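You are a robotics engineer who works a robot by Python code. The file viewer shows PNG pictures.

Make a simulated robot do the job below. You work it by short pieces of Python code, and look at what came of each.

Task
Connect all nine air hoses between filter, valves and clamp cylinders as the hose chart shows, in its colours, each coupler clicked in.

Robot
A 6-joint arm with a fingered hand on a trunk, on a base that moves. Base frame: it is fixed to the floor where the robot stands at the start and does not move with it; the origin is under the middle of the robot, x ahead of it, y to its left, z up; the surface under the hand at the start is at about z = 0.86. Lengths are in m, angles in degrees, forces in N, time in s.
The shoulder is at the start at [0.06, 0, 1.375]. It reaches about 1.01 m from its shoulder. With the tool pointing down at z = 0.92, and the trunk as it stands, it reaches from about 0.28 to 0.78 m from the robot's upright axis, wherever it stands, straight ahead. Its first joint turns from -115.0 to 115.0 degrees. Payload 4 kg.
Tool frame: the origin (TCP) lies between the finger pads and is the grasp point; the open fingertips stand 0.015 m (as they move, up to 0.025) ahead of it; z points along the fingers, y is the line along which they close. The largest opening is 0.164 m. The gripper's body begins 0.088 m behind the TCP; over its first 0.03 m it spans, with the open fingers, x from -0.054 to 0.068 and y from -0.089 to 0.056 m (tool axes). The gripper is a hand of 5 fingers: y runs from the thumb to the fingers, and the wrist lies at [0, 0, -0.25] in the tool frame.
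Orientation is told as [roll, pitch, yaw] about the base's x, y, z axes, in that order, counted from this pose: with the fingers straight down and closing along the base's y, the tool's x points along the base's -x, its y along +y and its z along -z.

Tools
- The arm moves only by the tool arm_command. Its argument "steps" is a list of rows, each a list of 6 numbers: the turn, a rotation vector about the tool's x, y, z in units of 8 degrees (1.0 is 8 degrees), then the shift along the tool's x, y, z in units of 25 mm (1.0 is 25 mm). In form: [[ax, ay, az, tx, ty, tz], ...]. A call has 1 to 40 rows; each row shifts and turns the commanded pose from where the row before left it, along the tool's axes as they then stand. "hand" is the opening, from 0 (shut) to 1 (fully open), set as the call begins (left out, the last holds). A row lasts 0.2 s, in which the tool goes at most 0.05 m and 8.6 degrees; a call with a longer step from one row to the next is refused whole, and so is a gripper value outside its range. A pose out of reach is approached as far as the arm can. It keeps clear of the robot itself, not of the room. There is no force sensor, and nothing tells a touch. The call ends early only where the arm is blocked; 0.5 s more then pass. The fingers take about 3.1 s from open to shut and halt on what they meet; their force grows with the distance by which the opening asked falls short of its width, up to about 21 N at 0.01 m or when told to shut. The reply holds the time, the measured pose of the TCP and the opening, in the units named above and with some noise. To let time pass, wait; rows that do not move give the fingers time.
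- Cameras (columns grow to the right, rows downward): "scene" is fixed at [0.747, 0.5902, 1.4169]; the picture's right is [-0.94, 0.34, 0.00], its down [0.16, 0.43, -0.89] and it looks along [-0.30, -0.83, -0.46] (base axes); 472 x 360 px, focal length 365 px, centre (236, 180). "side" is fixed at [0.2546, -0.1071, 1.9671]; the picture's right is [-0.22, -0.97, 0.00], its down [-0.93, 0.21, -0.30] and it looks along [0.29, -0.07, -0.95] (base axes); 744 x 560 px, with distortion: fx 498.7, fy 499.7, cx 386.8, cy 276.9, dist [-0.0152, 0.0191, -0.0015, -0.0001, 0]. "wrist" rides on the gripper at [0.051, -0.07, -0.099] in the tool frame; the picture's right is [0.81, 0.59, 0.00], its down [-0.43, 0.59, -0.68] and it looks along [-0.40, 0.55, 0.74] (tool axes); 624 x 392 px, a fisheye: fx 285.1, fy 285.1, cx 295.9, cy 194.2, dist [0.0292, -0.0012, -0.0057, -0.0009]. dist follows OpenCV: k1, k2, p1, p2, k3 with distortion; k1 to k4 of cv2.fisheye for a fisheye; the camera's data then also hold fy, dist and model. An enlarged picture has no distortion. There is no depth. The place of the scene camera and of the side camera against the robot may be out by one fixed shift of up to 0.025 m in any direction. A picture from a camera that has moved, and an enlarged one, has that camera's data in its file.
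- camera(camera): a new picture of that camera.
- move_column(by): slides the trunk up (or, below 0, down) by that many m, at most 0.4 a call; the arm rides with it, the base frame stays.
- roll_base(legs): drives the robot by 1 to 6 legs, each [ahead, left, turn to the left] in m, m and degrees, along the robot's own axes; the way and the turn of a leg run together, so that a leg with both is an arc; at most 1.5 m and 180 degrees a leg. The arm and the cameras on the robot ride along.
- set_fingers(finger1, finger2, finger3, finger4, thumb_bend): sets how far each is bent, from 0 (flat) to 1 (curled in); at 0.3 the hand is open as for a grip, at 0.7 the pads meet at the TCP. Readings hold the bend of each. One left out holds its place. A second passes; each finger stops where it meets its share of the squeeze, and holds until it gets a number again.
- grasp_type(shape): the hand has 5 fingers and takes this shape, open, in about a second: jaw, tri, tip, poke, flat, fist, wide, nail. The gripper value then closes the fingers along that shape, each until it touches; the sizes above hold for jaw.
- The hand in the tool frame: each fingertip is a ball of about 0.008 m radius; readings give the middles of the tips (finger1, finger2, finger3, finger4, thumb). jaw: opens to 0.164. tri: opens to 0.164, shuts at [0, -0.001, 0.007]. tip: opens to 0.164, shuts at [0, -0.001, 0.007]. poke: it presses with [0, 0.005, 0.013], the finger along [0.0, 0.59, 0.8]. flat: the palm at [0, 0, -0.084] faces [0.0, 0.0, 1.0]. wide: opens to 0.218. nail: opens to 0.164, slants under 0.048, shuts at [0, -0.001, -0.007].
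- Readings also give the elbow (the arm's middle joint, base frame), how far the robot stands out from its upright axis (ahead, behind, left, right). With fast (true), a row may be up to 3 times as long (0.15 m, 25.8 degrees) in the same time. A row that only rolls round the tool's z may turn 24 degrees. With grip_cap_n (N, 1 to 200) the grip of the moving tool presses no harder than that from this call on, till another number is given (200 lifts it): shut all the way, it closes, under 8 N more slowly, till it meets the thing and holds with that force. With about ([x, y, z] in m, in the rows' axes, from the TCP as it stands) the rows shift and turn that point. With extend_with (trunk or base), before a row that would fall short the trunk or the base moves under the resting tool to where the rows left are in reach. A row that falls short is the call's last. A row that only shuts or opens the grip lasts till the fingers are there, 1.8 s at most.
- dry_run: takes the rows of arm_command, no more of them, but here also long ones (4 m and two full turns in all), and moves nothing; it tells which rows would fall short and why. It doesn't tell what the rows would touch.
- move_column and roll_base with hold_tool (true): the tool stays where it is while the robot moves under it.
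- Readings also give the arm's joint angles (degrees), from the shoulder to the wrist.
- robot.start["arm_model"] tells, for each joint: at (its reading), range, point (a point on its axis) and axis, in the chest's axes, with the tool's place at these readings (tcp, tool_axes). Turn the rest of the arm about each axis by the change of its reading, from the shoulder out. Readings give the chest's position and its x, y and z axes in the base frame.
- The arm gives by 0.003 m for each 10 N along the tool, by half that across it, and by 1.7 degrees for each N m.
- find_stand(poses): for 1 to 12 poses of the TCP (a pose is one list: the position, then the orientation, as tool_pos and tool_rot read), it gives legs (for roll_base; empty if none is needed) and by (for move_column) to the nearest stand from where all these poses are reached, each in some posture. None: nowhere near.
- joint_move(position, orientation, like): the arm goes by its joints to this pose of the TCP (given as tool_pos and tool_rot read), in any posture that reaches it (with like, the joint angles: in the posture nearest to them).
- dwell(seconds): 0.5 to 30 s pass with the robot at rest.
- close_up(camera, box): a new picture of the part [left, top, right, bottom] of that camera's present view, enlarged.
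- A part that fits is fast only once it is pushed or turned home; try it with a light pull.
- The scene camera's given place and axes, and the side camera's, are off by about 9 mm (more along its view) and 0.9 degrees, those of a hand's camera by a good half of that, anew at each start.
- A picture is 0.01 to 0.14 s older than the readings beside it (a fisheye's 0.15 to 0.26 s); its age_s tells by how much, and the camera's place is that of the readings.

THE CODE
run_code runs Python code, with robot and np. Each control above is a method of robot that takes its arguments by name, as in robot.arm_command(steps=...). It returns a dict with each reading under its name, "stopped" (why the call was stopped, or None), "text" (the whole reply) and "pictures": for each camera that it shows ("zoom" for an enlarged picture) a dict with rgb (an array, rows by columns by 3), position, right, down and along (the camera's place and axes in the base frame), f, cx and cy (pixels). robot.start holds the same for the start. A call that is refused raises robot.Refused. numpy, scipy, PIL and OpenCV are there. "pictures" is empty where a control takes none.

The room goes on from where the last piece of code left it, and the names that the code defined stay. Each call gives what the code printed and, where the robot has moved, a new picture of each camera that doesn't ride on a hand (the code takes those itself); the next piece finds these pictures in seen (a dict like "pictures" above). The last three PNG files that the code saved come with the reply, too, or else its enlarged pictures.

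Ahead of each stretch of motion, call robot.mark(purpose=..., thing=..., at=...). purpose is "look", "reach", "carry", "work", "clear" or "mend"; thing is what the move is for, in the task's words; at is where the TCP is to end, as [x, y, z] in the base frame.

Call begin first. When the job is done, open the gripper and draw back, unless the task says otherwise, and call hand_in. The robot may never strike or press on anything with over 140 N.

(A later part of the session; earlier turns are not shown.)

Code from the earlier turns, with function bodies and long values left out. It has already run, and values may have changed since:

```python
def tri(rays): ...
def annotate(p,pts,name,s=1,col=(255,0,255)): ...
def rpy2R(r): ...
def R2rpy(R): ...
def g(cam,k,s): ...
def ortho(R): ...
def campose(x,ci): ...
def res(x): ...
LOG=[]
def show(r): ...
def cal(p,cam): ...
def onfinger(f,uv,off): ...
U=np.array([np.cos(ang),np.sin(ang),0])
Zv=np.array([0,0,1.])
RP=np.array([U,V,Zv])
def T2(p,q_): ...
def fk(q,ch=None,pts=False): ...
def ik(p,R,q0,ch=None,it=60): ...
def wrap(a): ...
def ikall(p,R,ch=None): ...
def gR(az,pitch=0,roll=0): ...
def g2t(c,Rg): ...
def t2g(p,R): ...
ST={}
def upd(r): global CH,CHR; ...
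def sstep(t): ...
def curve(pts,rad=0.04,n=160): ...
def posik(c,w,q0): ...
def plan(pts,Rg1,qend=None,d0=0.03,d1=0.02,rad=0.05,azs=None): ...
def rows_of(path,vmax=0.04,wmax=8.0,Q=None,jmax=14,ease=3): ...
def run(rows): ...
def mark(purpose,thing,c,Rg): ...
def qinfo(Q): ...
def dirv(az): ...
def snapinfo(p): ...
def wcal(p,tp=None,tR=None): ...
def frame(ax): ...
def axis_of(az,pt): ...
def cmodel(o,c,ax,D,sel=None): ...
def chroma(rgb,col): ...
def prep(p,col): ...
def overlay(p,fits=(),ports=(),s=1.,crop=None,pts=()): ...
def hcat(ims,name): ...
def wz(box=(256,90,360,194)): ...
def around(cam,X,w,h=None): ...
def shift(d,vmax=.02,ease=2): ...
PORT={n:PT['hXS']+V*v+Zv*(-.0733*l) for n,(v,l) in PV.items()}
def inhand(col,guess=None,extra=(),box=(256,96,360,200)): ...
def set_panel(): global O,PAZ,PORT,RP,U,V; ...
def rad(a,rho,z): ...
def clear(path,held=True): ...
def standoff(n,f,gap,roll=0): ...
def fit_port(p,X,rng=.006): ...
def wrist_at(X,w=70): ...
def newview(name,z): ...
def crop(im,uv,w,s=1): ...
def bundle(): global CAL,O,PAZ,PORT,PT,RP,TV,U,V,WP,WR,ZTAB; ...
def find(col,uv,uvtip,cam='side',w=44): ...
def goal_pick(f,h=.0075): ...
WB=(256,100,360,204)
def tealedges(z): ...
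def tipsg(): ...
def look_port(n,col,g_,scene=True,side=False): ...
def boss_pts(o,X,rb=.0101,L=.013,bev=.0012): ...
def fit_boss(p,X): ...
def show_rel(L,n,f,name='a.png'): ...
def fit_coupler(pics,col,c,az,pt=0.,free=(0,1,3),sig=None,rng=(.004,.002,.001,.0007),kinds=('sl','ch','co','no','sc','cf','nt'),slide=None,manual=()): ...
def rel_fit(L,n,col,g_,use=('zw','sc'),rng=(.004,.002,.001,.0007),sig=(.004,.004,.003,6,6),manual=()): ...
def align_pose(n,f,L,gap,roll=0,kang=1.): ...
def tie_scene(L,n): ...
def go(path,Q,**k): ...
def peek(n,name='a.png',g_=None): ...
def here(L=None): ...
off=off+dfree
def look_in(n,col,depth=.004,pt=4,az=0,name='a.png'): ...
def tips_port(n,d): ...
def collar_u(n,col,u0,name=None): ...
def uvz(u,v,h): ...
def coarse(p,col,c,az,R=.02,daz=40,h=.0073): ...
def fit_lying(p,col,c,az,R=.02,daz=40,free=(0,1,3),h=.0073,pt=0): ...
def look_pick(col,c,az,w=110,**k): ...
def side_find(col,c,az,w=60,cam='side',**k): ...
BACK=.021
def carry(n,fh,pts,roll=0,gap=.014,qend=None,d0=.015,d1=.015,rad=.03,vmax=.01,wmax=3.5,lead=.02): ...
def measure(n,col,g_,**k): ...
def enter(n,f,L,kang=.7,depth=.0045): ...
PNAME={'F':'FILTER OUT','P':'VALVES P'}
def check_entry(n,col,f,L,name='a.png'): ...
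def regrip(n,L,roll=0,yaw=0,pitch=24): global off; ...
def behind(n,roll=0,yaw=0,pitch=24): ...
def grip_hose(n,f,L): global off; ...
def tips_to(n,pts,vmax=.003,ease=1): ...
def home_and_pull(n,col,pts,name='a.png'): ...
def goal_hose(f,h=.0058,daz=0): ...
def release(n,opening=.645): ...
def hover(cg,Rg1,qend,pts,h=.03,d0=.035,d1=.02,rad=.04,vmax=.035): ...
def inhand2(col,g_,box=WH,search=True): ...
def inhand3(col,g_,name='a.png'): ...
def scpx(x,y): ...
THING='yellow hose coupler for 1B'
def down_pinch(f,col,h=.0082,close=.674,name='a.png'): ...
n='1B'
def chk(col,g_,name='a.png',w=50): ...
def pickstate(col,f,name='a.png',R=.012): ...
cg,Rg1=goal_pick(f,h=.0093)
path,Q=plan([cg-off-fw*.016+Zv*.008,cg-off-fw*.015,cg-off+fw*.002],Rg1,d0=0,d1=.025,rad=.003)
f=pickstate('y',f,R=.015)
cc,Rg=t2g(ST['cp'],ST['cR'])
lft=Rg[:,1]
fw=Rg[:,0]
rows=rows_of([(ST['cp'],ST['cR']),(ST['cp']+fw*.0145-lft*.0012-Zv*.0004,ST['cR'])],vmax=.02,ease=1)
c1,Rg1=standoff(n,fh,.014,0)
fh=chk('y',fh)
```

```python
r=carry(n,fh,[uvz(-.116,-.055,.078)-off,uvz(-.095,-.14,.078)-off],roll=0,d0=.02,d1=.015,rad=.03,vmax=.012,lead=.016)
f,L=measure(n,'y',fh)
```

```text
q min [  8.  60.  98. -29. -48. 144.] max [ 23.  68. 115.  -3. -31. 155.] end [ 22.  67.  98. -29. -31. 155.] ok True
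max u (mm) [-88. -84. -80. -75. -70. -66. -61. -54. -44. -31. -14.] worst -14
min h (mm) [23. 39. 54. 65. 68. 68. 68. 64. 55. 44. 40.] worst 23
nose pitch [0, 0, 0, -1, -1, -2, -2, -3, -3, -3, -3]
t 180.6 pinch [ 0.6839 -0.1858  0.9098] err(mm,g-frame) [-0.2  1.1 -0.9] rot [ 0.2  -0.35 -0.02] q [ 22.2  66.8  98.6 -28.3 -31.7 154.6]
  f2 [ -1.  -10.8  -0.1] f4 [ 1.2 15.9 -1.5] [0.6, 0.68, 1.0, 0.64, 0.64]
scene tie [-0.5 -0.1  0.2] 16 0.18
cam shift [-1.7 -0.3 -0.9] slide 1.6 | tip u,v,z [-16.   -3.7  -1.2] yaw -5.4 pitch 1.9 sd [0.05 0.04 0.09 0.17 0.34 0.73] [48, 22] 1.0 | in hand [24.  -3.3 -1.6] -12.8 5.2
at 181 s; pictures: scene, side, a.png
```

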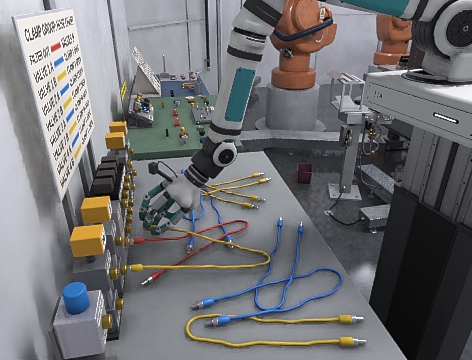

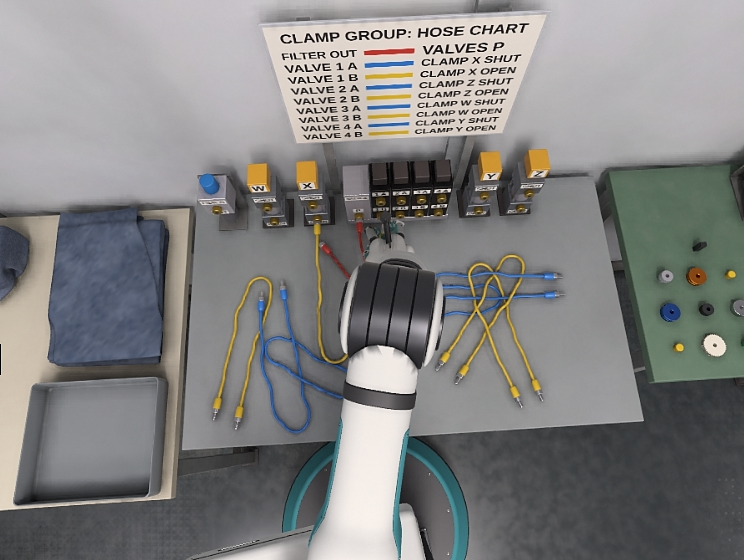

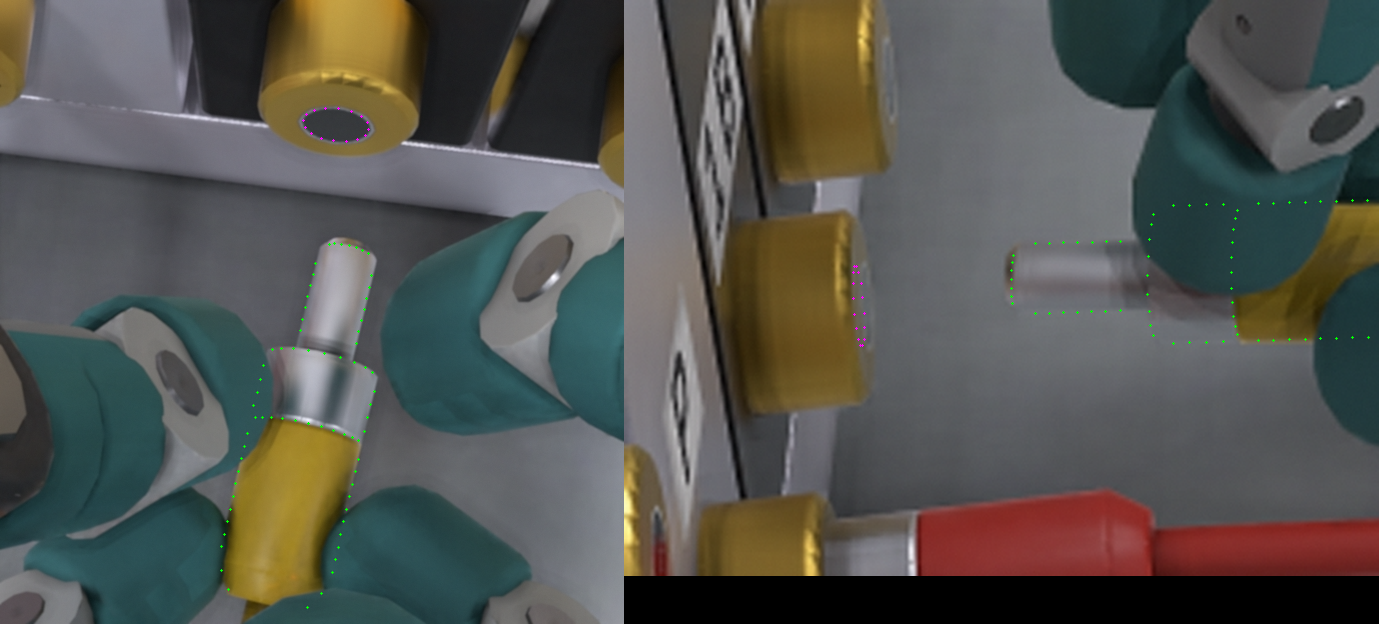

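```python
def approach(n,f,L,col,gap=.004,kang=.8):
    global off
    c1,Rg1=align_pose(n,f,L,gap,kang=kang); path,Q=plan([c1-U*.003,c1],Rg1,d0=0,d1=.001,rad=.003)
    mark('work',THING+', into '+PNAME[n],c1+U*.03,Rg1); r=go(path,Q,vmax=.005,wmax=2.5,ease=1); tipsg()
    off=off+L['d']; L['d']=np.zeros(3)
    return measure(n,col,f['g'])
f,L=approach(n,f,L,'y')
```

```text
t 182.3 pinch [ 0.6954 -0.1861  0.9137] err(mm,g-frame) [-0.6  2.   0.8] rot [ 0.09  0.11 -0.16] q [ 22.8  66.9  95.1 -39.3 -27.9 161.7]
  f2 [ -1.  -10.8  -0.1] f4 [ 1.2 15.9 -1.5] [0.6, 0.68, 1.0, 0.64, 0.64]
scene tie [-0.5 -0.1  0.2] 18 0.13
cam shift [ 0.3 -0.1  0.1] slide 2.5 | tip u,v,z [-3.4 -0.4 -0.3] yaw -1.5 pitch 1.3 sd [0.06 0.04 0.06 0.17 0.26 0.67] [46, 25] 0.99 | in hand [24.2 -3.5 -2.2] -13.2 6.2
at 183 s; pictures: scene, side, a.png
```

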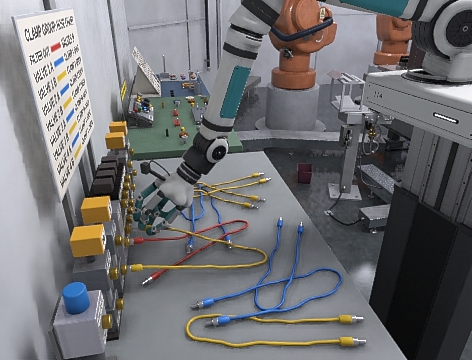

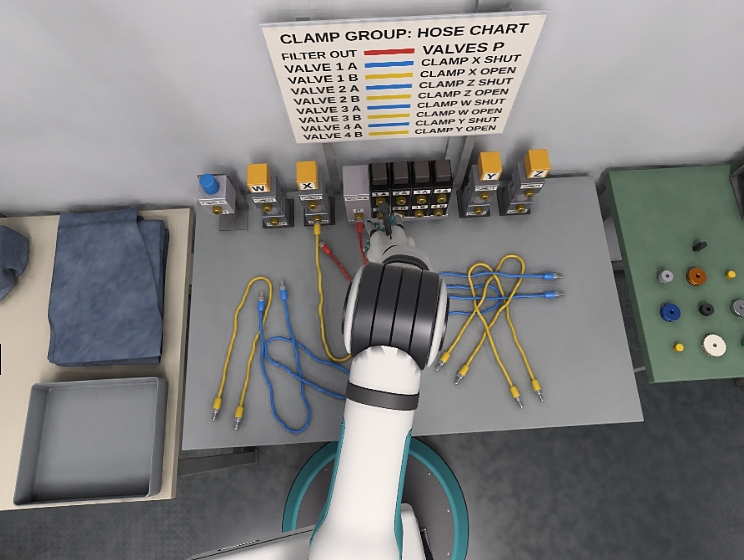

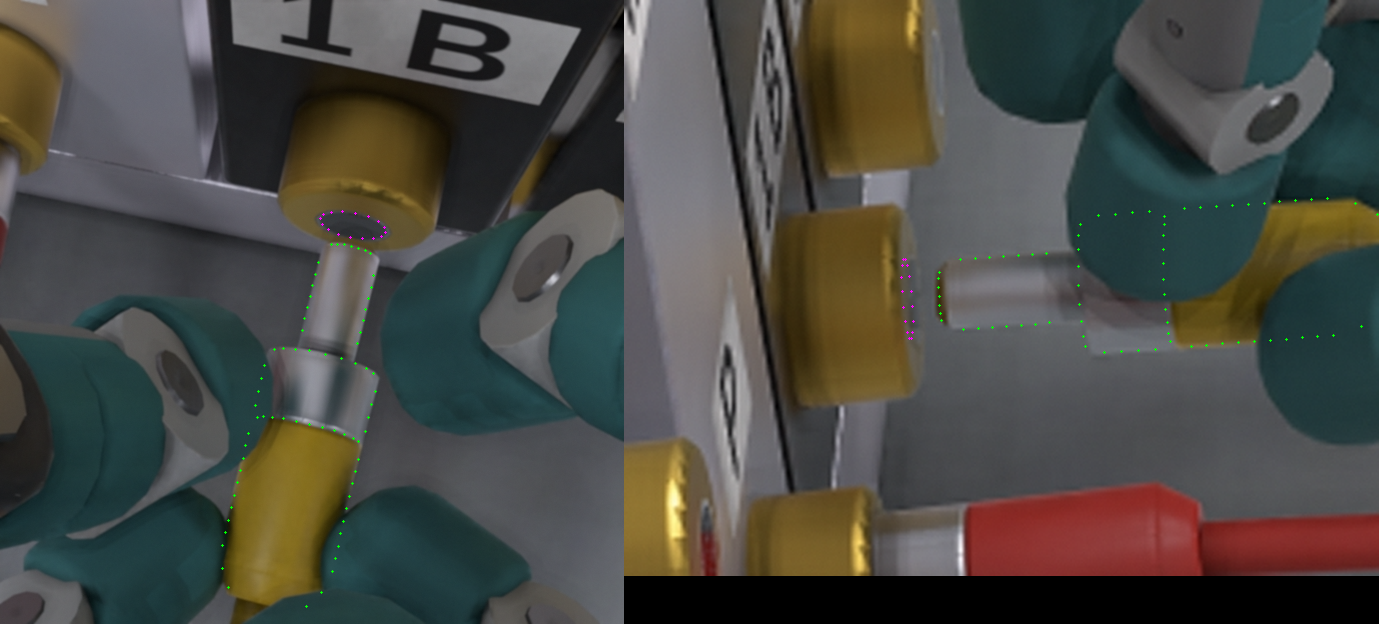

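```python
def go_in(n,f,L,depth=.008,kang=.5):
    c1,Rg1=align_pose(n,f,L,.0018,kang=kang)
    path,Q=plan([c1,c1+U*(.0018+depth)],Rg1,d0=0,d1=.0018+depth,rad=.001)
    r=go(path,Q,vmax=.0025,wmax=2,ease=1); tipsg(); return r
go_in(n,f,L); g=check_entry(n,'y',f,L)
```

```text
t 184.0 pinch [ 0.7059 -0.1881  0.9139] err(mm,g-frame) [-1.4  2.1  0.1] rot [ 0.22  0.02 -0.14] q [ 22.8  67.3  92.6 -43.8 -25.9 166. ]
  f2 [ -2.5 -10.5  -1.3] f4 [ 0.4 16.  -2.1] [0.6, 0.69, 1.0, 0.64, 0.64]
collar [-9.3 -0.  -0.7] tip [ 5.7 -0.6 -0.5] yaw -2.0 pitch 0.7 [26, 9] 0.95
at 184 s; pictures: scene, side, a.png
```

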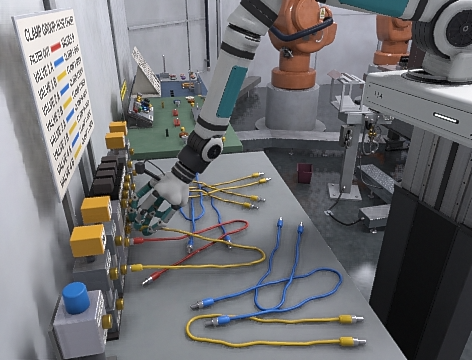

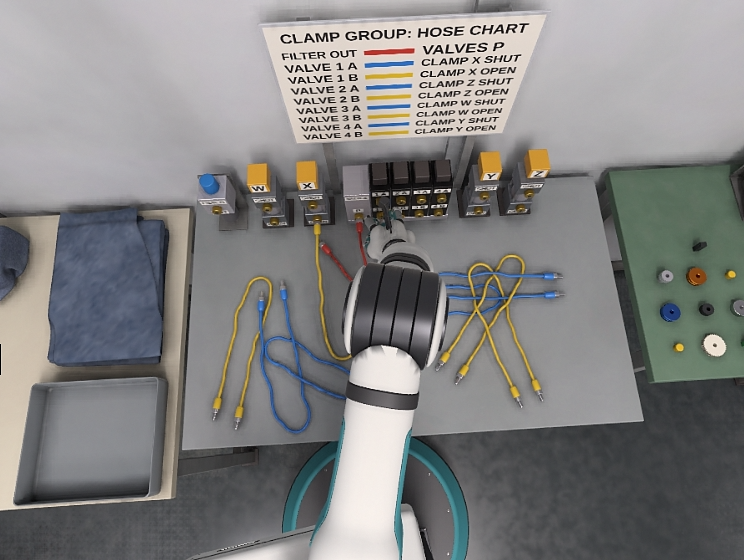

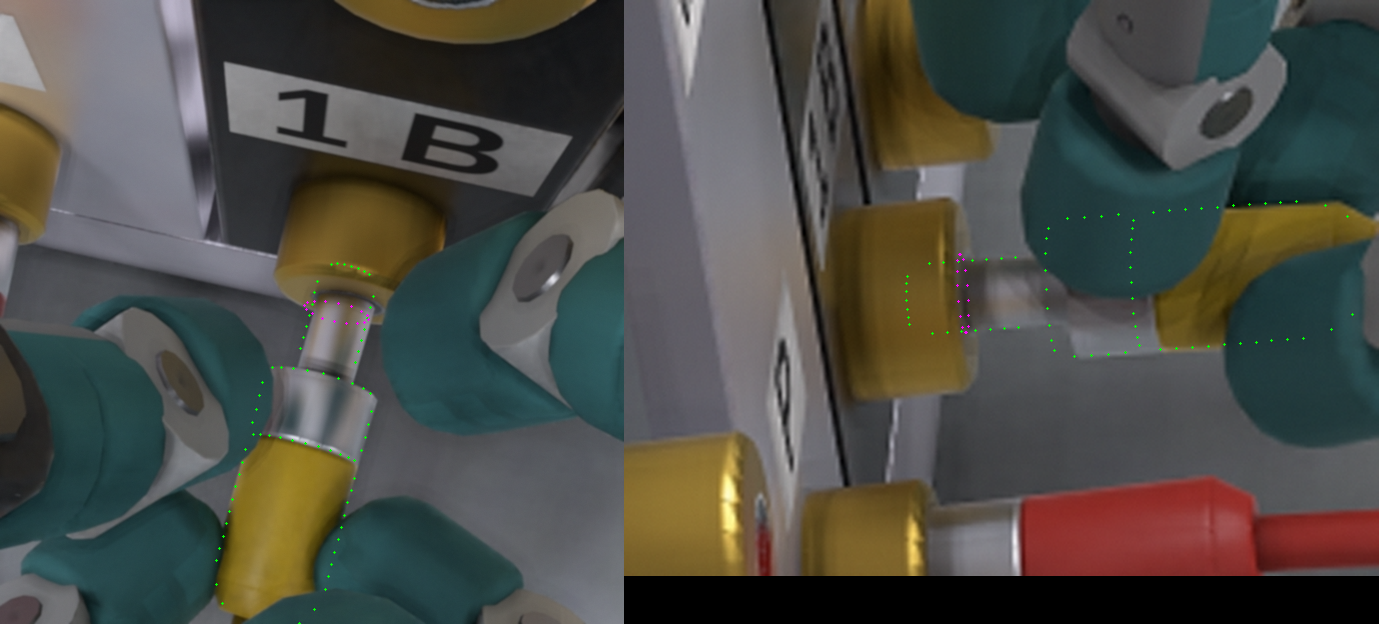

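```python
off=off+L['d']; L['d']=np.zeros(3)
for ro in (0,5,8):
    Rg1=gR(PAZ,0,ro)@gR(0,22); print(ro,ikall(*g2t(PORT[n]-U*.054,Rg1))[1],ikall(*g2t(PORT[n]-U*.025,Rg1))[1])
upd(robot.set_fingers(finger2=.64,finger4=.635)); tipsg()
behind(n,roll=5,yaw=0,pitch=22)
f,L=look_in(n,'y',depth=.005,pt=4,az=-4)
```

```text
0 (array([ 21.,  79.,  98., -11., -67., 145.]), True) (array([ 20.,  80.,  93., -11., -63., 145.]), True)
5 (array([ 22.,  79.,  98., -14., -67., 150.]), True) (array([ 21.,  80.,  93., -14., -63., 151.]), True)
8 (array([ 22.,  79.,  98., -16., -67., 153.]), True) (array([ 21.,  80.,  93., -16., -63., 155.]), True)
  f2 [ -1.3 -19.   -1.4] f4 [-1.5 21.8 -1.8] [0.6, 0.64, 1.0, 0.62, 0.64]
q min [ 22.  68.  92. -44. -67. 150.] max [ 23.  80.  98. -14. -26. 166.] end [ 22.  80.  97. -14. -67. 150.] ok True
max u (mm) [  7.   5.   1.  -3.  -7. -12. -17. -22. -27. -31. -33.] worst 7
min h (mm) [43. 42. 41. 40. 39. 37. 36. 34. 32. 26. 24.] worst 24
nose pitch [-5, -5, -4, -1, 3, 7, 12, 16, 19, 22, 22]
t 187.3 pinch [ 0.6857 -0.1829  0.9037] err(mm,g-frame) [0.7 2.1 0.8] rot [ 0.13 -0.01 -0.15] q [ 21.4  79.8  97.2 -13.9 -67.3 150.3]
  f2 [ -1.3 -19.   -1.4] f4 [-1.  21.  -1.1] [0.6, 0.64, 1.0, 0.63, 0.64]
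cam shift [1.5 0.4 1.6] collar [-11.9   1.2   0.6] rear [-43.9   4.1  -4.1] yaw -5.1 pitch 8.3 [29, 16] 0.96
at 188 s; pictures: scene, side, a.png
```

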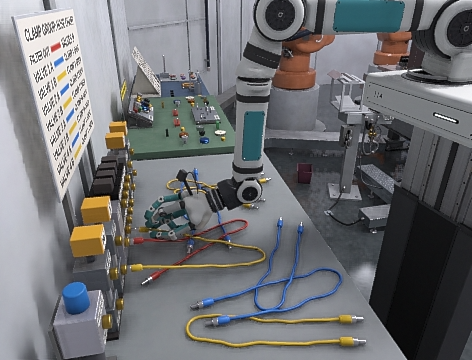

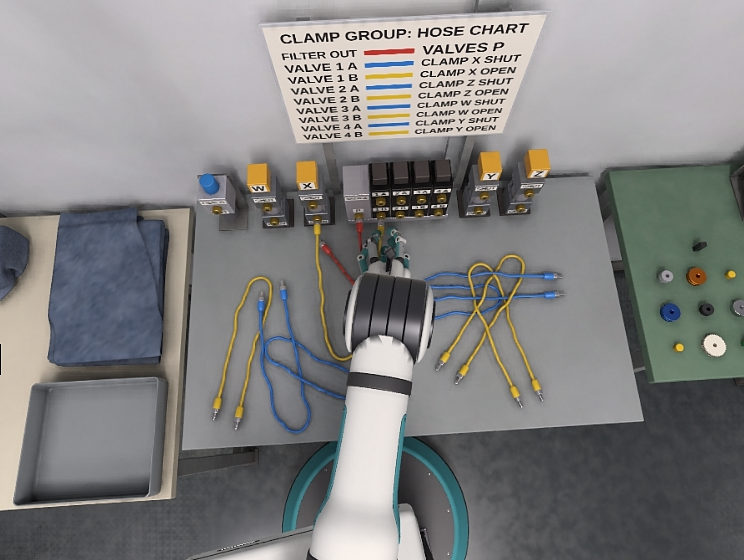

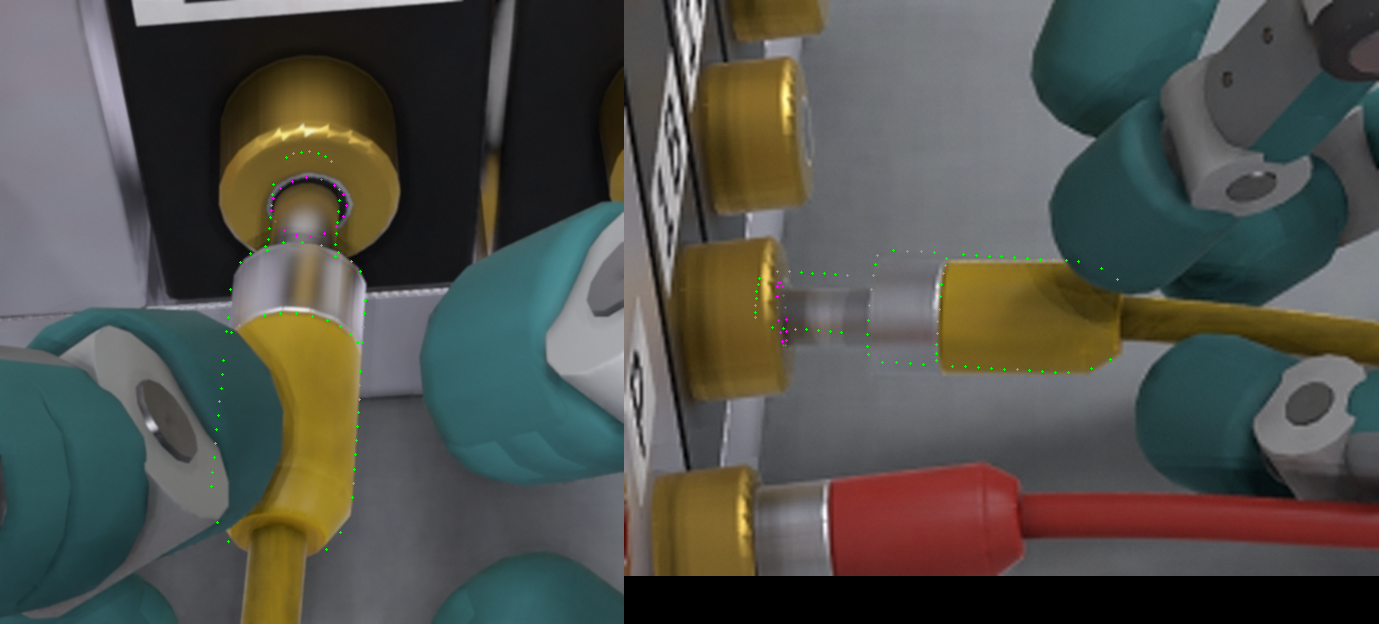

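```python
grip_hose(n,f,L)
tips_to(n,[(-.047,-.0005,-.0012),(-.031,0,-.0003)])
u,i0=collar_u(n,'y',-.003); hcat([i0,overlay(wrist_at(PORT[n]-U*.02,120),s=.9)],'a.png')
```

```text
correction [-0.7  4.5 -1.8]
t 190.4 pinch [ 0.6863 -0.1786  0.9005] err(mm,g-frame) [ 0.7  1.8 -0.7] rot [ 0.13 -0.01 -0.15] q [ 20.8  80.1  97.1 -13.3 -67.4 150.2]
  f2 [ 1.9 -9.6  0.8] f4 [ 3.1 11.2  1. ] [0.6, 0.68, 1.0, 0.68, 0.64]
t 194.2 pinch [ 0.6979 -0.1862  0.9033] err(mm,g-frame) [-8.1  0.8  0.1] rot [ 0.18  0.55 -0.21] q [ 20.9  79.9  94.9 -13.7 -64.5 150.8]
  f2 [ 1.  -6.   2.3] f4 [ 3.  12.8 -0.4] [0.6, 0.7, 1.0, 0.66, 0.64]
   collar u -4.6 pitch 0.5 [23] give [-7.5  1.1 -2.8]
at 194 s; pictures: scene, side, a.png
```

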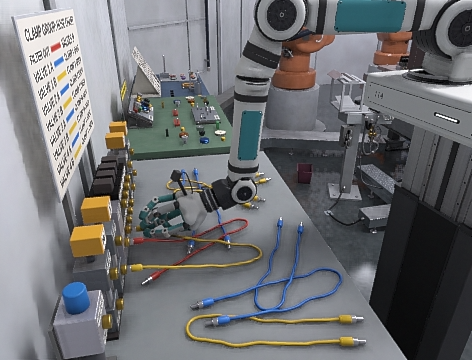

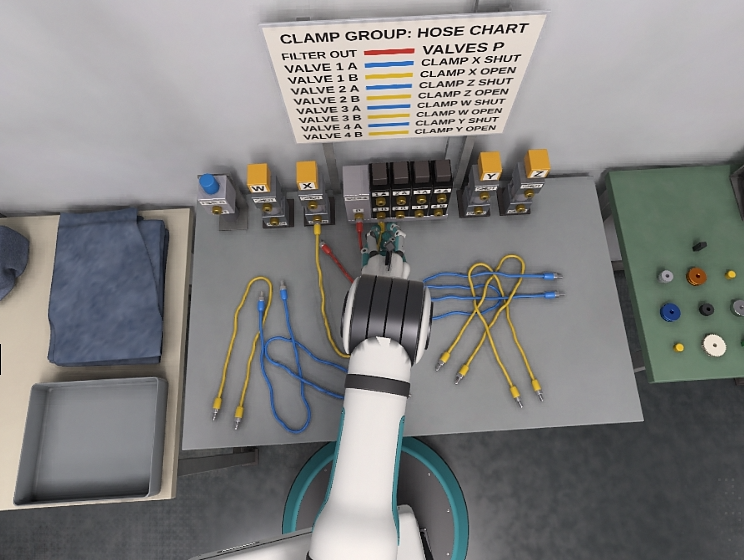

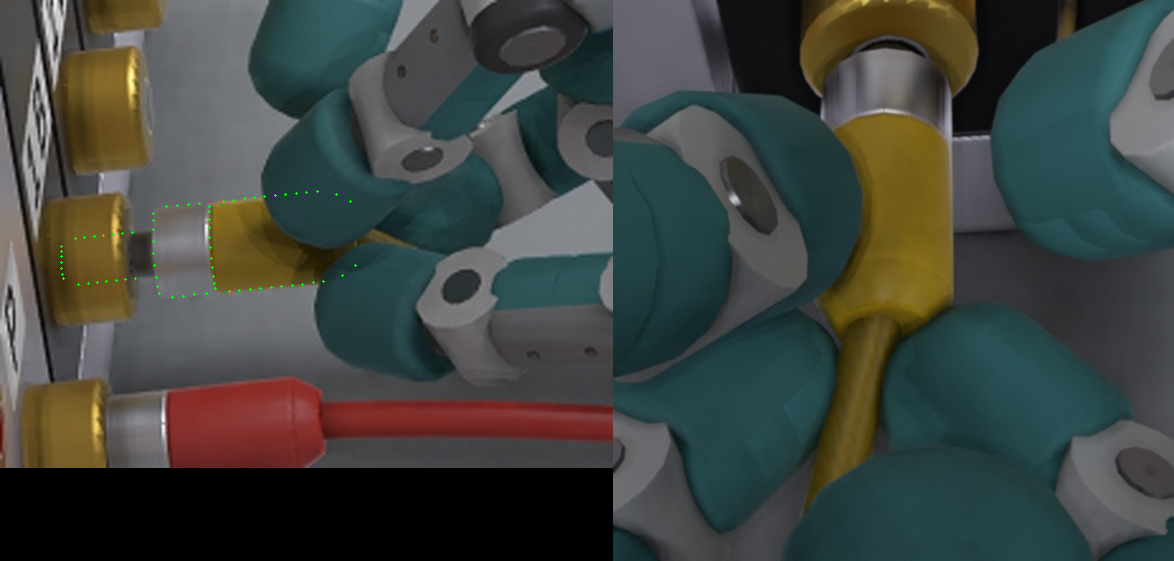

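```python
u=home_and_pull(n,'y',[(-.0235,-.001,-.0003)])
```

```text
t 195.5 pinch [ 0.7101 -0.1856  0.9032] err(mm,g-frame) [-4.2  4.3 -1.9] rot [0.24 0.47 0.15] q [ 20.8  80.3  93.1 -14.  -63.3 151.2]
  f2 [-3.8 -4.7 -3.2] f4 [0.4 9.6 0.4] [0.6, 0.7, 1.0, 0.69, 0.64]
   collar u -0.8 pitch -4.1 [7] give [-3.2  4.6 -2.9]
t 197.2 pinch [ 0.6941 -0.1873  0.9046] err(mm,g-frame) [ 1.6  0.2 -2.2] rot [ 0.24 -0.08  0.08] q [ 21.4  79.6  96.1 -14.2 -66.1 150.6]
   collar u -0.8 pitch -3.6 [14] give [ 2.3  0.4 -1.5]
at 197 s; pictures: scene, side, a.png
```

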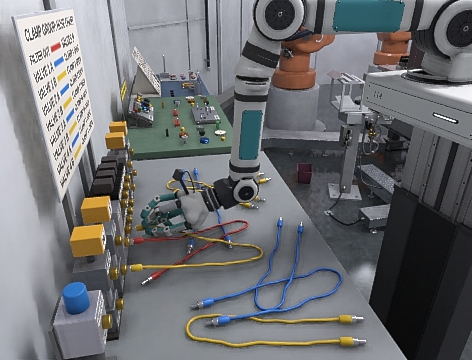

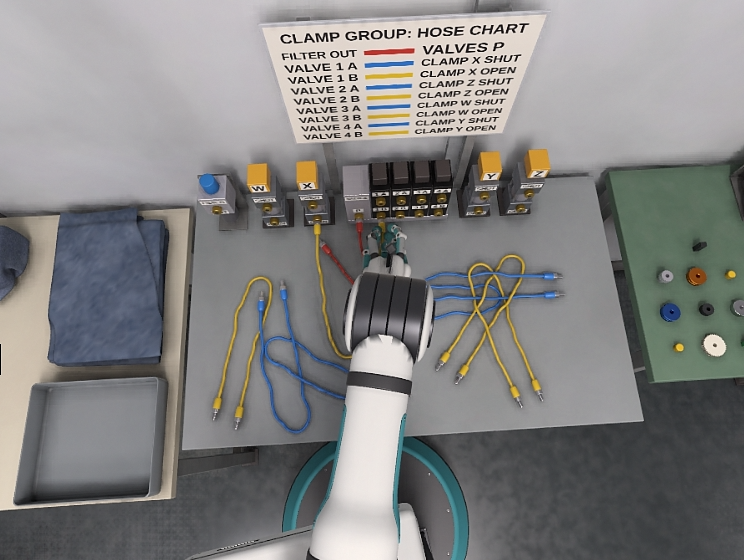

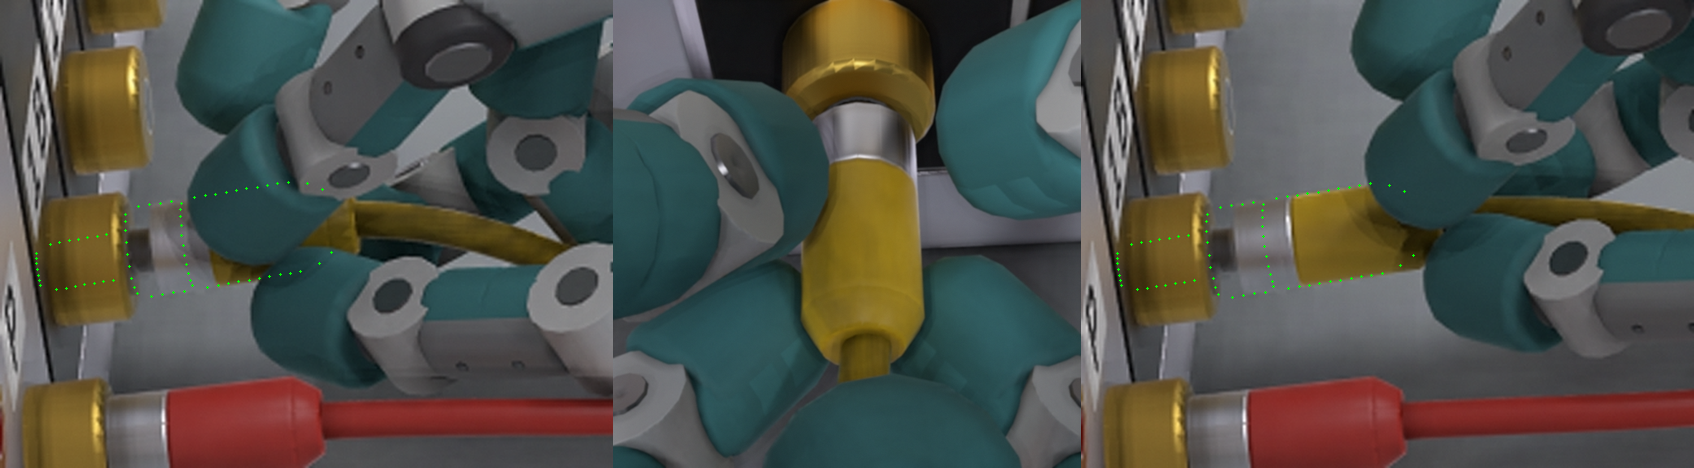

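```python
for r in LOG:
    p=np.array(r['tool_pos']); R=rpy2R(r['tool_rot']); T=np.array(r['fingertips'])@R.T+p; c,Rg=t2g(p,R)
    for nm in ('XO','P','1B'):
        m=RP@((T[1]+T[3])/2-PORT[nm])
        if abs(m[1])<.012 and m[0]>-.06 and abs(m[2])<.012:
            print(r['clock'],nm,'pinch',np.round(RP@(c-PORT[nm])*1000,1),'f2',np.round(RP@(T[1]-PORT[nm])*1000,1),'f4',np.round(RP@(T[3]-PORT[nm])*1000,1),'pitch %.1f yaw %.1f'%(np.degrees(np.arcsin(Rg[2,0])),np.degrees(np.arctan2(Rg[1,0],Rg[0,0]))-PAZ),r['bend'][1],r['bend'][3])
print(off)
hcat([overlay(wrist_at(PORT[n]-U*.025,130)),overlay(around('scene',PORT[n]-U*.035,50),s=1.5)],'a.png')
```

```text
56.5 XO pinch [-48.2   3.9   0. ] f2 [-45.5 -13.6  -3.7] f4 [-46.8  13.2   0.8] pitch -4.2 yaw -0.5 0.63 0.69
57.7 XO pinch [-48.1   3.9   0.2] f2 [-46.2 -16.   -3.8] f4 [-46.   10.    2.7] pitch -4.2 yaw -0.5 0.61 0.7
60.2 XO pinch [-40.2   5.8   0.3] f2 [-36.4 -12.4  -8.1] f4 [-38.8  11.3   4.1] pitch -4.8 yaw 6.9 0.61 0.71
61.4 XO pinch [-37.7   6.3   1.5] f2 [-34.4 -12.5  -5.7] f4 [-36.1  12.1   4.8] pitch -7.0 yaw 5.7 0.61 0.71
63.1 XO pinch [-29.5   7.3   1.2] f2 [-26.7 -10.5  -7.3] f4 [-29.1  13.5   4.1] pitch -7.0 yaw 5.7 0.61 0.71
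64.6 XO pinch [-22.8   5.8   4.6] f2 [-19.5 -12.2  -4.6] f4 [-23.3  11.4   6.2] pitch -7.1 yaw 5.8 0.61 0.71
65.9 XO pinch [-22.6   5.5   3.4] f2 [-21.6 -26.8  -8.7] f4 [-24.1  21.6   4.7] pitch -6.9 yaw 5.8 0.55 0.66
67.8 XO pinch [-56.1   1.5  -3.5] f2 [-58.5 -25.7  -6.1] f4 [-56.2  17.6  -4.6] pitch 0.2 yaw 0.1 0.6 0.66
68.4 XO pinch [-51.   3.  -7.] f2 [-53.4 -24.1  -9.6] f4 [-51.1  19.2  -8.1] pitch 0.2 yaw 0.1 0.6 0.66
69.5 XO pinch [-51.6   3.2  -7. ] f2 [-50.2  -9.4  -6.9] f4 [-50.6  12.1  -5.8] pitch 0.2 yaw 0.1 0.66 0.68
71.2 XO pinch [-46.6   1.2  -3.1] f2 [-45.2  -8.5  -2. ] f4 [-45.6  10.2  -2. ] pitch -0.2 yaw 0.0 0.69 0.69
72.3 XO pinch [-42.    1.1  -2.3] f2 [-38.8  -8.1   0.5] f4 [-40.9  10.9   1. ] pitch -0.2 yaw 0.0 0.69 0.69
73.5 XO pinch [-35.3   2.1  -3.4] f2 [-35.9  -9.5  -5.8] f4 [-34.6  12.5  -5.6] pitch -0.2 yaw 0.1 0.67 0.67
75.0 XO pinch [-32.3   1.5  -1.9] f2 [-33.3 -18.   -2.5] f4 [-33.3  20.6  -2.4] pitch 0.2 yaw 0.1 0.64 0.64
76.7 XO pinch [-45.5   1.7  -2.7] f2 [-46.2 -17.8  -3.6] f4 [-46.2  20.8  -3.6] pitch 24.0 yaw 0.0 0.64 0.64
78.0 XO pinch [-46.8   2.3  -2.6] f2 [-45.9  -7.7  -1.4] f4 [-45.7  11.7  -1.6] pitch 24.0 yaw 0.0 0.68 0.68
78.5 XO pinch [-46.4   2.3  -2.6] f2 [-45.5  -7.8  -1.4] f4 [-45.3  11.7  -1.6] pitch 24.0 yaw 0.0 0.68 0.68
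79.5 XO pinch [-43.3   0.6  -4.4] f2 [-42.   -9.   -2.6] f4 [-42.5  10.2  -3.4] pitch 23.8 yaw 0.1 0.69 0.68
80.2 XO pinch [-41.4   1.2  -3.7] f2 [-41.1  -7.2  -2.7] f4 [-40.6  10.8  -2.8] pitch 23.7 yaw -0.0 0.69 0.68
81.1 XO pinch [-40.9   1.2  -4.1] f2 [-40.6  -7.3  -3.2] f4 [-40.   12.   -3.8] pitch 23.6 yaw 0.2 0.69 0.68
82.2 XO pinch [-35.   -0.7  -2.5] f2 [-33.7 -11.4  -0.6] f4 [-34.7   7.2  -2.1] pitch 23.7 yaw 0.0 0.67 0.69
83.0 XO pinch [-34.2   0.5  -2.3] f2 [-32.5 -10.1   0.2] f4 [-33.5   7.9  -1.7] pitch 23.5 yaw -0.0 0.68 0.69
83.8 XO pinch [-31.6   1.1  -4.6] f2 [-30.5  -8.6  -4.3] f4 [-30.8  11.   -4.9] pitch 23.5 yaw -0.0 0.68 0.68
84.4 XO pinch [-32.1   0.2  -5.2] f2 [-30.9  -9.4  -3.8] f4 [-30.5  10.3  -3.7] pitch 23.1 yaw 0.0 0.69 0.68
86.0 XO pinch [-41.2   1.1  -0.2] f2 [-39.3  -8.3   0.9] f4 [-39.5  11.2   1.3] pitch 24.3 yaw -0.1 0.68 0.68
87.3 XO pinch [-43.    1.4  -1.9] f2 [-43.8 -21.4  -4.7] f4 [-43.4  25.5  -4.9] pitch 24.0 yaw 0.1 0.62 0.61
107.5 P pinch [-49.5  -0.    1.1] f2 [-50.5 -10.3  -3. ] f4 [-52.4  16.3   2.9] pitch -0.3 yaw 10.2 0.68 0.65
110.3 P pinch [-31.4  -4.4   5.8] f2 [-33.3 -12.9   1.5] f4 [-34.6  11.9   7.6] pitch 0.0 yaw 10.7 0.68 0.65
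111.3 P pinch [-29.4  -4.4   4.7] f2 [-31.6 -13.8  -0.8] f4 [-32.6  12.    6.5] pitch 0.0 yaw 10.8 0.68 0.65
112.3 P pinch [-28.8  -2.7   4.6] f2 [-27.1 -21.3  -0.4] f4 [-32.9  16.3   7. ] pitch 0.0 yaw 10.7 0.64 0.64
114.5 P pinch [-54.1   0.4  -6.7] f2 [-54.  -17.5 -13.9] f4 [-55.7  19.2  -1.1] pitch 22.2 yaw -3.8 0.64 0.64
116.3 P pinch [-53.5  -3.  -11.5] f2 [-51.4 -11.8 -12.8] f4 [-52.5   6.1  -6.2] pitch 22.1 yaw -3.7 0.68 0.68
119.6 P pinch [-41.5   2.7  -2.8] f2 [-38.1  -7.5  -3.9] f4 [-41.8  10.5   1.9] pitch 21.7 yaw -3.5 0.68 0.69
121.1 P pinch [-35.9   2.8  -2.6] f2 [-32.5  -7.3  -3.7] f4 [-35.1  10.3   1.3] pitch 21.6 yaw -3.5 0.68 0.69
122.9 P pinch [-41.3   2.5  -0.9] f2 [-38.3  -8.1  -3.1] f4 [-40.8  10.1   3.9] pitch 22.2 yaw -3.6 0.67 0.69
124.1 P pinch [-43.5   1.4  -1.5] f2 [-41.8 -16.4  -9.2] f4 [-45.7  20.3   4.8] pitch 22.2 yaw -3.6 0.64 0.64
180.6 1B pinch [-54.4  -1.6   1.1] f2 [-54.1 -12.5   0.9] f4 [-55.4  14.3  -0.3] pitch -3.0 yaw 7.4 0.68 0.64
182.3 1B pinch [-43.   -0.1   4.9] f2 [-41.9 -10.9   4.8] f4 [-45.2  15.7   3.5] pitch -4.9 yaw 11.6 0.68 0.64
184.0 1B pinch [-32.3  -0.3   5.1] f2 [-32.7 -11.1   3.9] f4 [-35.6  15.4   3.2] pitch -5.5 yaw 12.4 0.69 0.64
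185.2 1B pinch [-30.   -0.3   4.9] f2 [-27.3 -19.1   3.3] f4 [-36.3  20.6   3.6] pitch -5.5 yaw 12.4 0.64 0.62
187.3 1B pinch [-53.2   1.5  -5. ] f2 [-53.8 -17.2  -8.5] f4 [-53.6  22.5  -4.5] pitch 21.9 yaw -2.2 0.64 0.63
190.4 1B pinch [-53.3   5.8  -8.2] f2 [-54.  -12.9 -11.7] f4 [-53.8  26.9  -7.7] pitch 21.9 yaw -2.2 0.64 0.63
191.6 1B pinch [-55.6   5.9  -7.2] f2 [-54.2  -3.7  -6.7] f4 [-53.2  16.9  -4.1] pitch 21.9 yaw -2.0 0.68 0.68
194.2 1B pinch [-40.6   0.3  -5.5] f2 [-40.5  -5.9  -3.5] f4 [-37.6  13.   -3.6] pitch 21.3 yaw -2.2 0.7 0.66
195.5 1B pinch [-28.7   2.8  -5.6] f2 [-31.   -1.5 -10.3] f4 [-28.5  12.4  -4.1] pitch 21.5 yaw -1.8 0.7 0.69
197.2 1B pinch [-44.1  -1.4  -4.1] f2 [-43.1 -12.2  -1.6] f4 [-43.5   8.3  -2.5] pitch 22.0 yaw -1.9 0.69 0.68
[0.0011 0.0008 0.0012]
at 198 s; pictures: a.png
```

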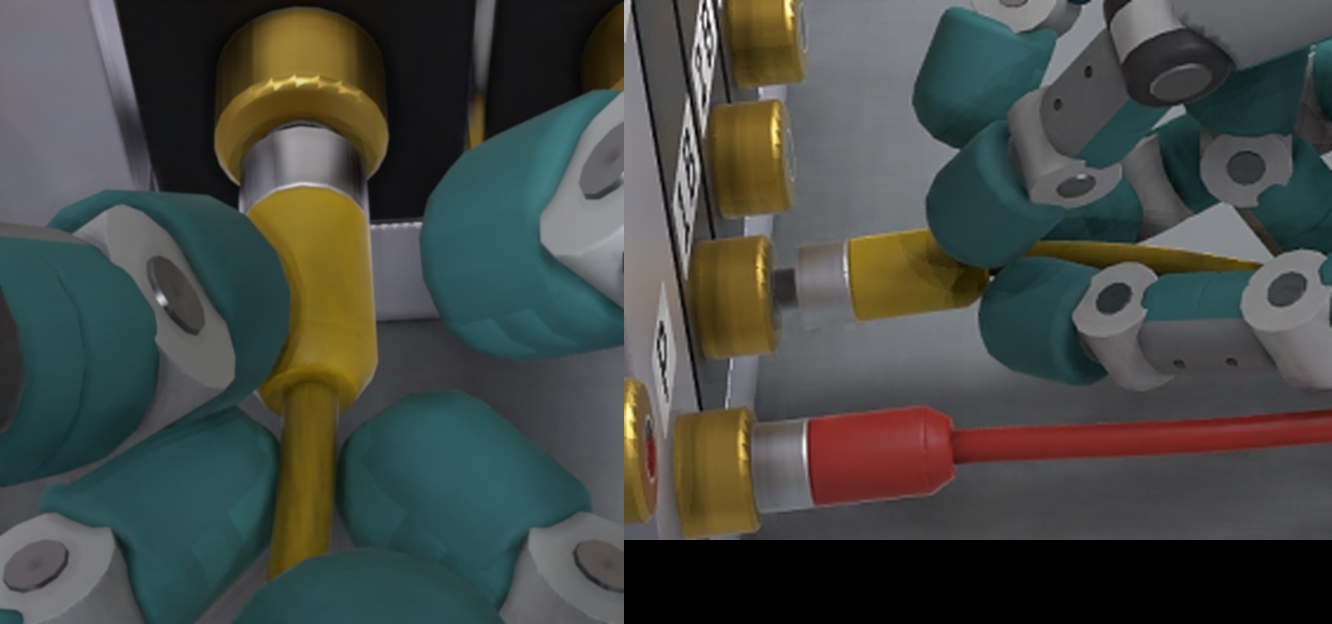

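```python
def tips_port(n):
    T=ST['tips']@ST['R'].T+ST['p']; a=RP@(T[1]-PORT[n]); b=RP@(T[3]-PORT[n]); print('   tips mid (reading)',np.round((a+b)/2*1000,1),'f2',np.round(a*1000,1),'f4',np.round(b*1000,1)); return (a+b)/2
off[2]=0.0002
robot.mark(purpose='mend',thing=THING+', into '+PNAME[n],at=[float(v) for v in ST['cp']+U*.012])
upd(robot.set_fingers(finger2=.668,finger4=.668))
tips_to(n,[(-.0435,-.0008,.0005)],vmax=.004); tips_port(n)
upd(robot.set_fingers(finger2=.70,finger4=.70)); tips_port(n)
tips_to(n,[(-.038,-.0008,.0008),(-.030,-.0008,.0024)],vmax=.003); tips_port(n)
u,i0=collar_u(n,'y',-.004); hcat([i0,overlay(wrist_at(PORT[n]-U*.02,120),s=.9)],'a.png')
```

```text
t 199.2 pinch [ 0.6928 -0.1864  0.9067] err(mm,g-frame) [-0.6  0.7 -1.1] rot [ 0.03  0.05 -0.06] q [ 21.4  79.3  96.4 -14.1 -66.  150.6]
  f2 [  0.2 -15.5   0.2] f4 [ 0.4 14.9  0.1] [0.6, 0.66, 1.0, 0.66, 0.64]
   tips mid (reading) [-45.4  -1.1  -1.8] f2 [-45.5 -16.3  -3.1] f4 [-45.3  14.   -0.5]
   tips mid (reading) [-45.6   0.8  -0.8] f2 [-46.  -9.  -1.] f4 [-45.3  10.6  -0.6]
t 202.1 pinch [ 0.7003 -0.1877  0.9083] err(mm,g-frame) [-6.2  0.7  0.8] rot [ 0.13  0.44 -0.13] q [ 21.   79.3  95.1 -13.9 -64.2 151. ]
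  f2 [ 2.1 -8.3  1.3] f4 [ 1.5 10.5  0.1] [0.6, 0.69, 1.0, 0.68, 0.64]
   tips mid (reading) [-36.6   0.1   0.9] f2 [-36.5  -9.3   0.8] f4 [-36.6   9.6   1.1]
   collar u -1.9 pitch -2.0 [28] give [-6.   0.8 -1.5]
at 203 s; pictures: scene, side, a.png
```

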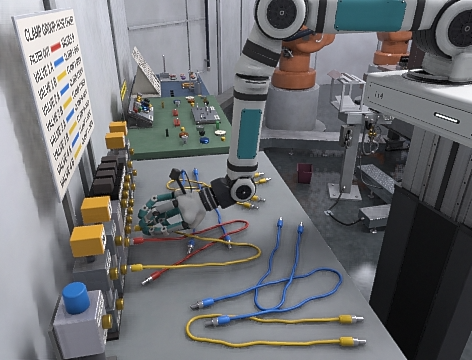

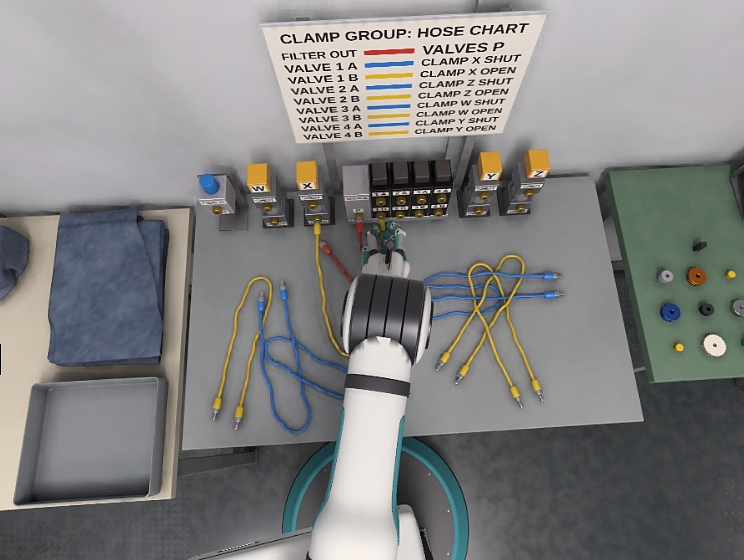

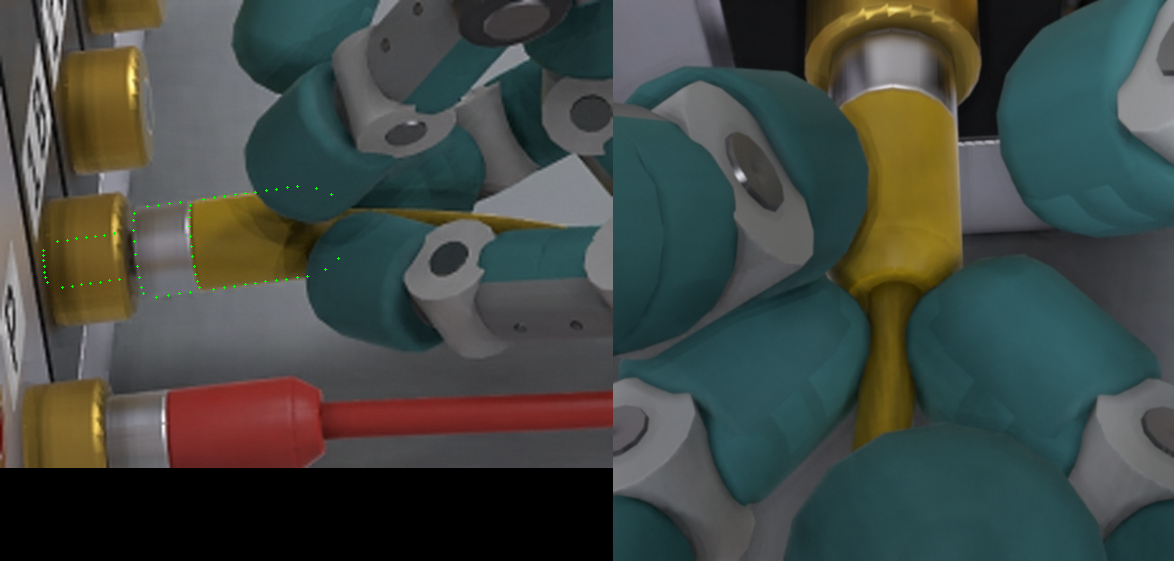

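```python
tips_to(n,[(-.0235,-.0008,.0024)],vmax=.0025); tips_port(n)
u,i0=collar_u(n,'y',-.0005); hcat([i0,overlay(wrist_at(PORT[n]-U*.02,120),s=.9)],'a.png')
```

```text
t 203.6 pinch [ 0.7018 -0.1869  0.9084] err(mm,g-frame) [-10.9   1.7   2.6] rot [ 0.18  0.64 -0.16] q [ 20.9  79.4  94.7 -13.8 -63.5 151.1]
  f2 [ 1.6 -7.8  2.6] f4 [ 2.  10.1  0.9] [0.6, 0.7, 1.0, 0.68, 0.64]
   tips mid (reading) [-35.5   1.2   2. ] f2 [-36.   -7.8   1.9] f4 [-35.   10.1   2.1]
   collar u -0.4 pitch -0.7 [23] give [-11.1   1.9  -1.4]
at 204 s; pictures: scene, side, a.png
```

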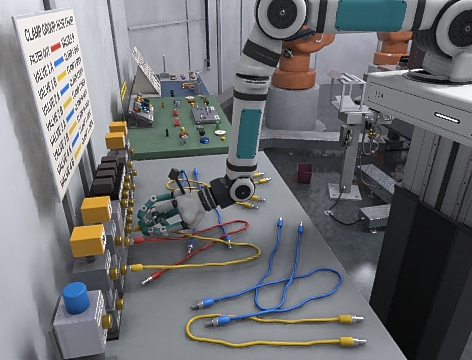

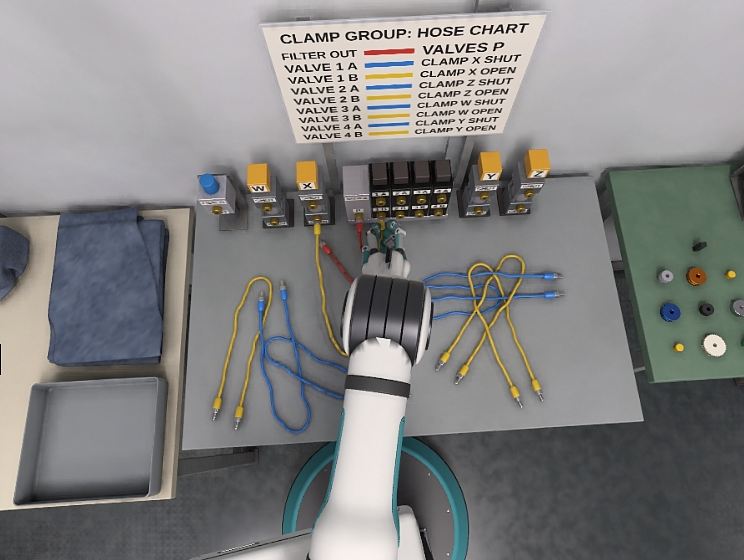

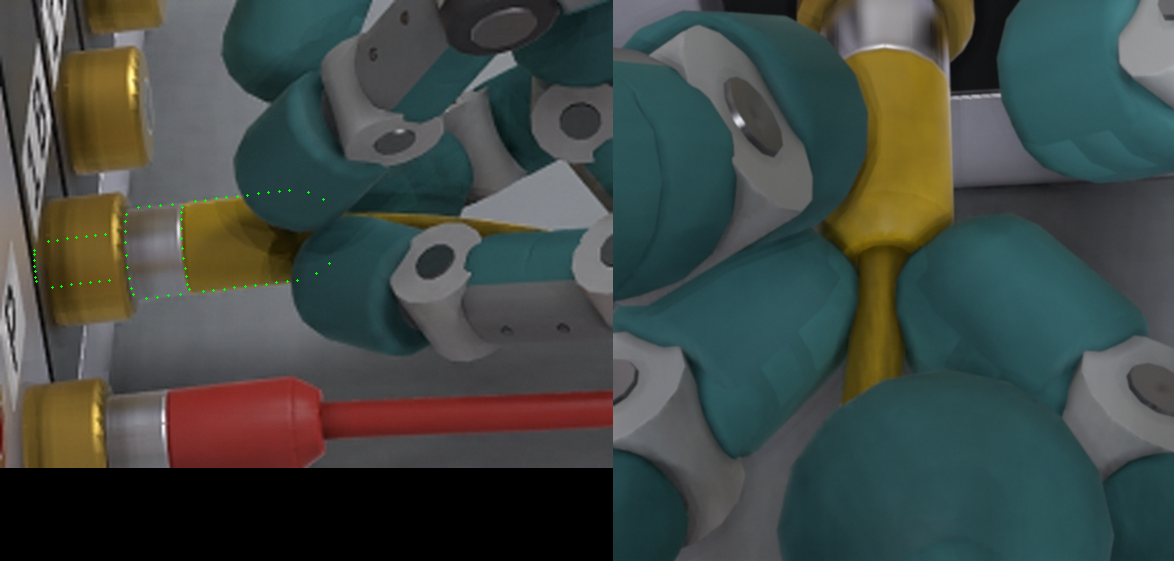

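```python
robot.mark(purpose='work',thing=THING+', light pull at '+PNAME[n],at=[float(v) for v in ST['cp']-U*.022])
shift(-U*.022-Zv*.002,vmax=.005,ease=2); tips_port(n)
u,i0=collar_u(n,'y',-.0005); hcat([i0,overlay(wrist_at(PORT[n]-U*.02,120),s=.9)],'a.png')
```

```text
t 205.1 pinch [ 0.6929 -0.1851  0.9086] err(mm,g-frame) [ 1.8  2.2 -0.1] rot [ 0.08 -0.12 -0.07] q [ 21.3  79.2  96.6 -14.  -66.2 150.5]
   tips mid (reading) [-43.7   1.    1.5] f2 [-43.5  -9.3   0.5] f4 [-43.9  11.4   2.5]
   collar u -0.4 pitch -0.8 [26] give [1.7 2.2 0.8]
at 205 s; pictures: scene, side, a.png
```

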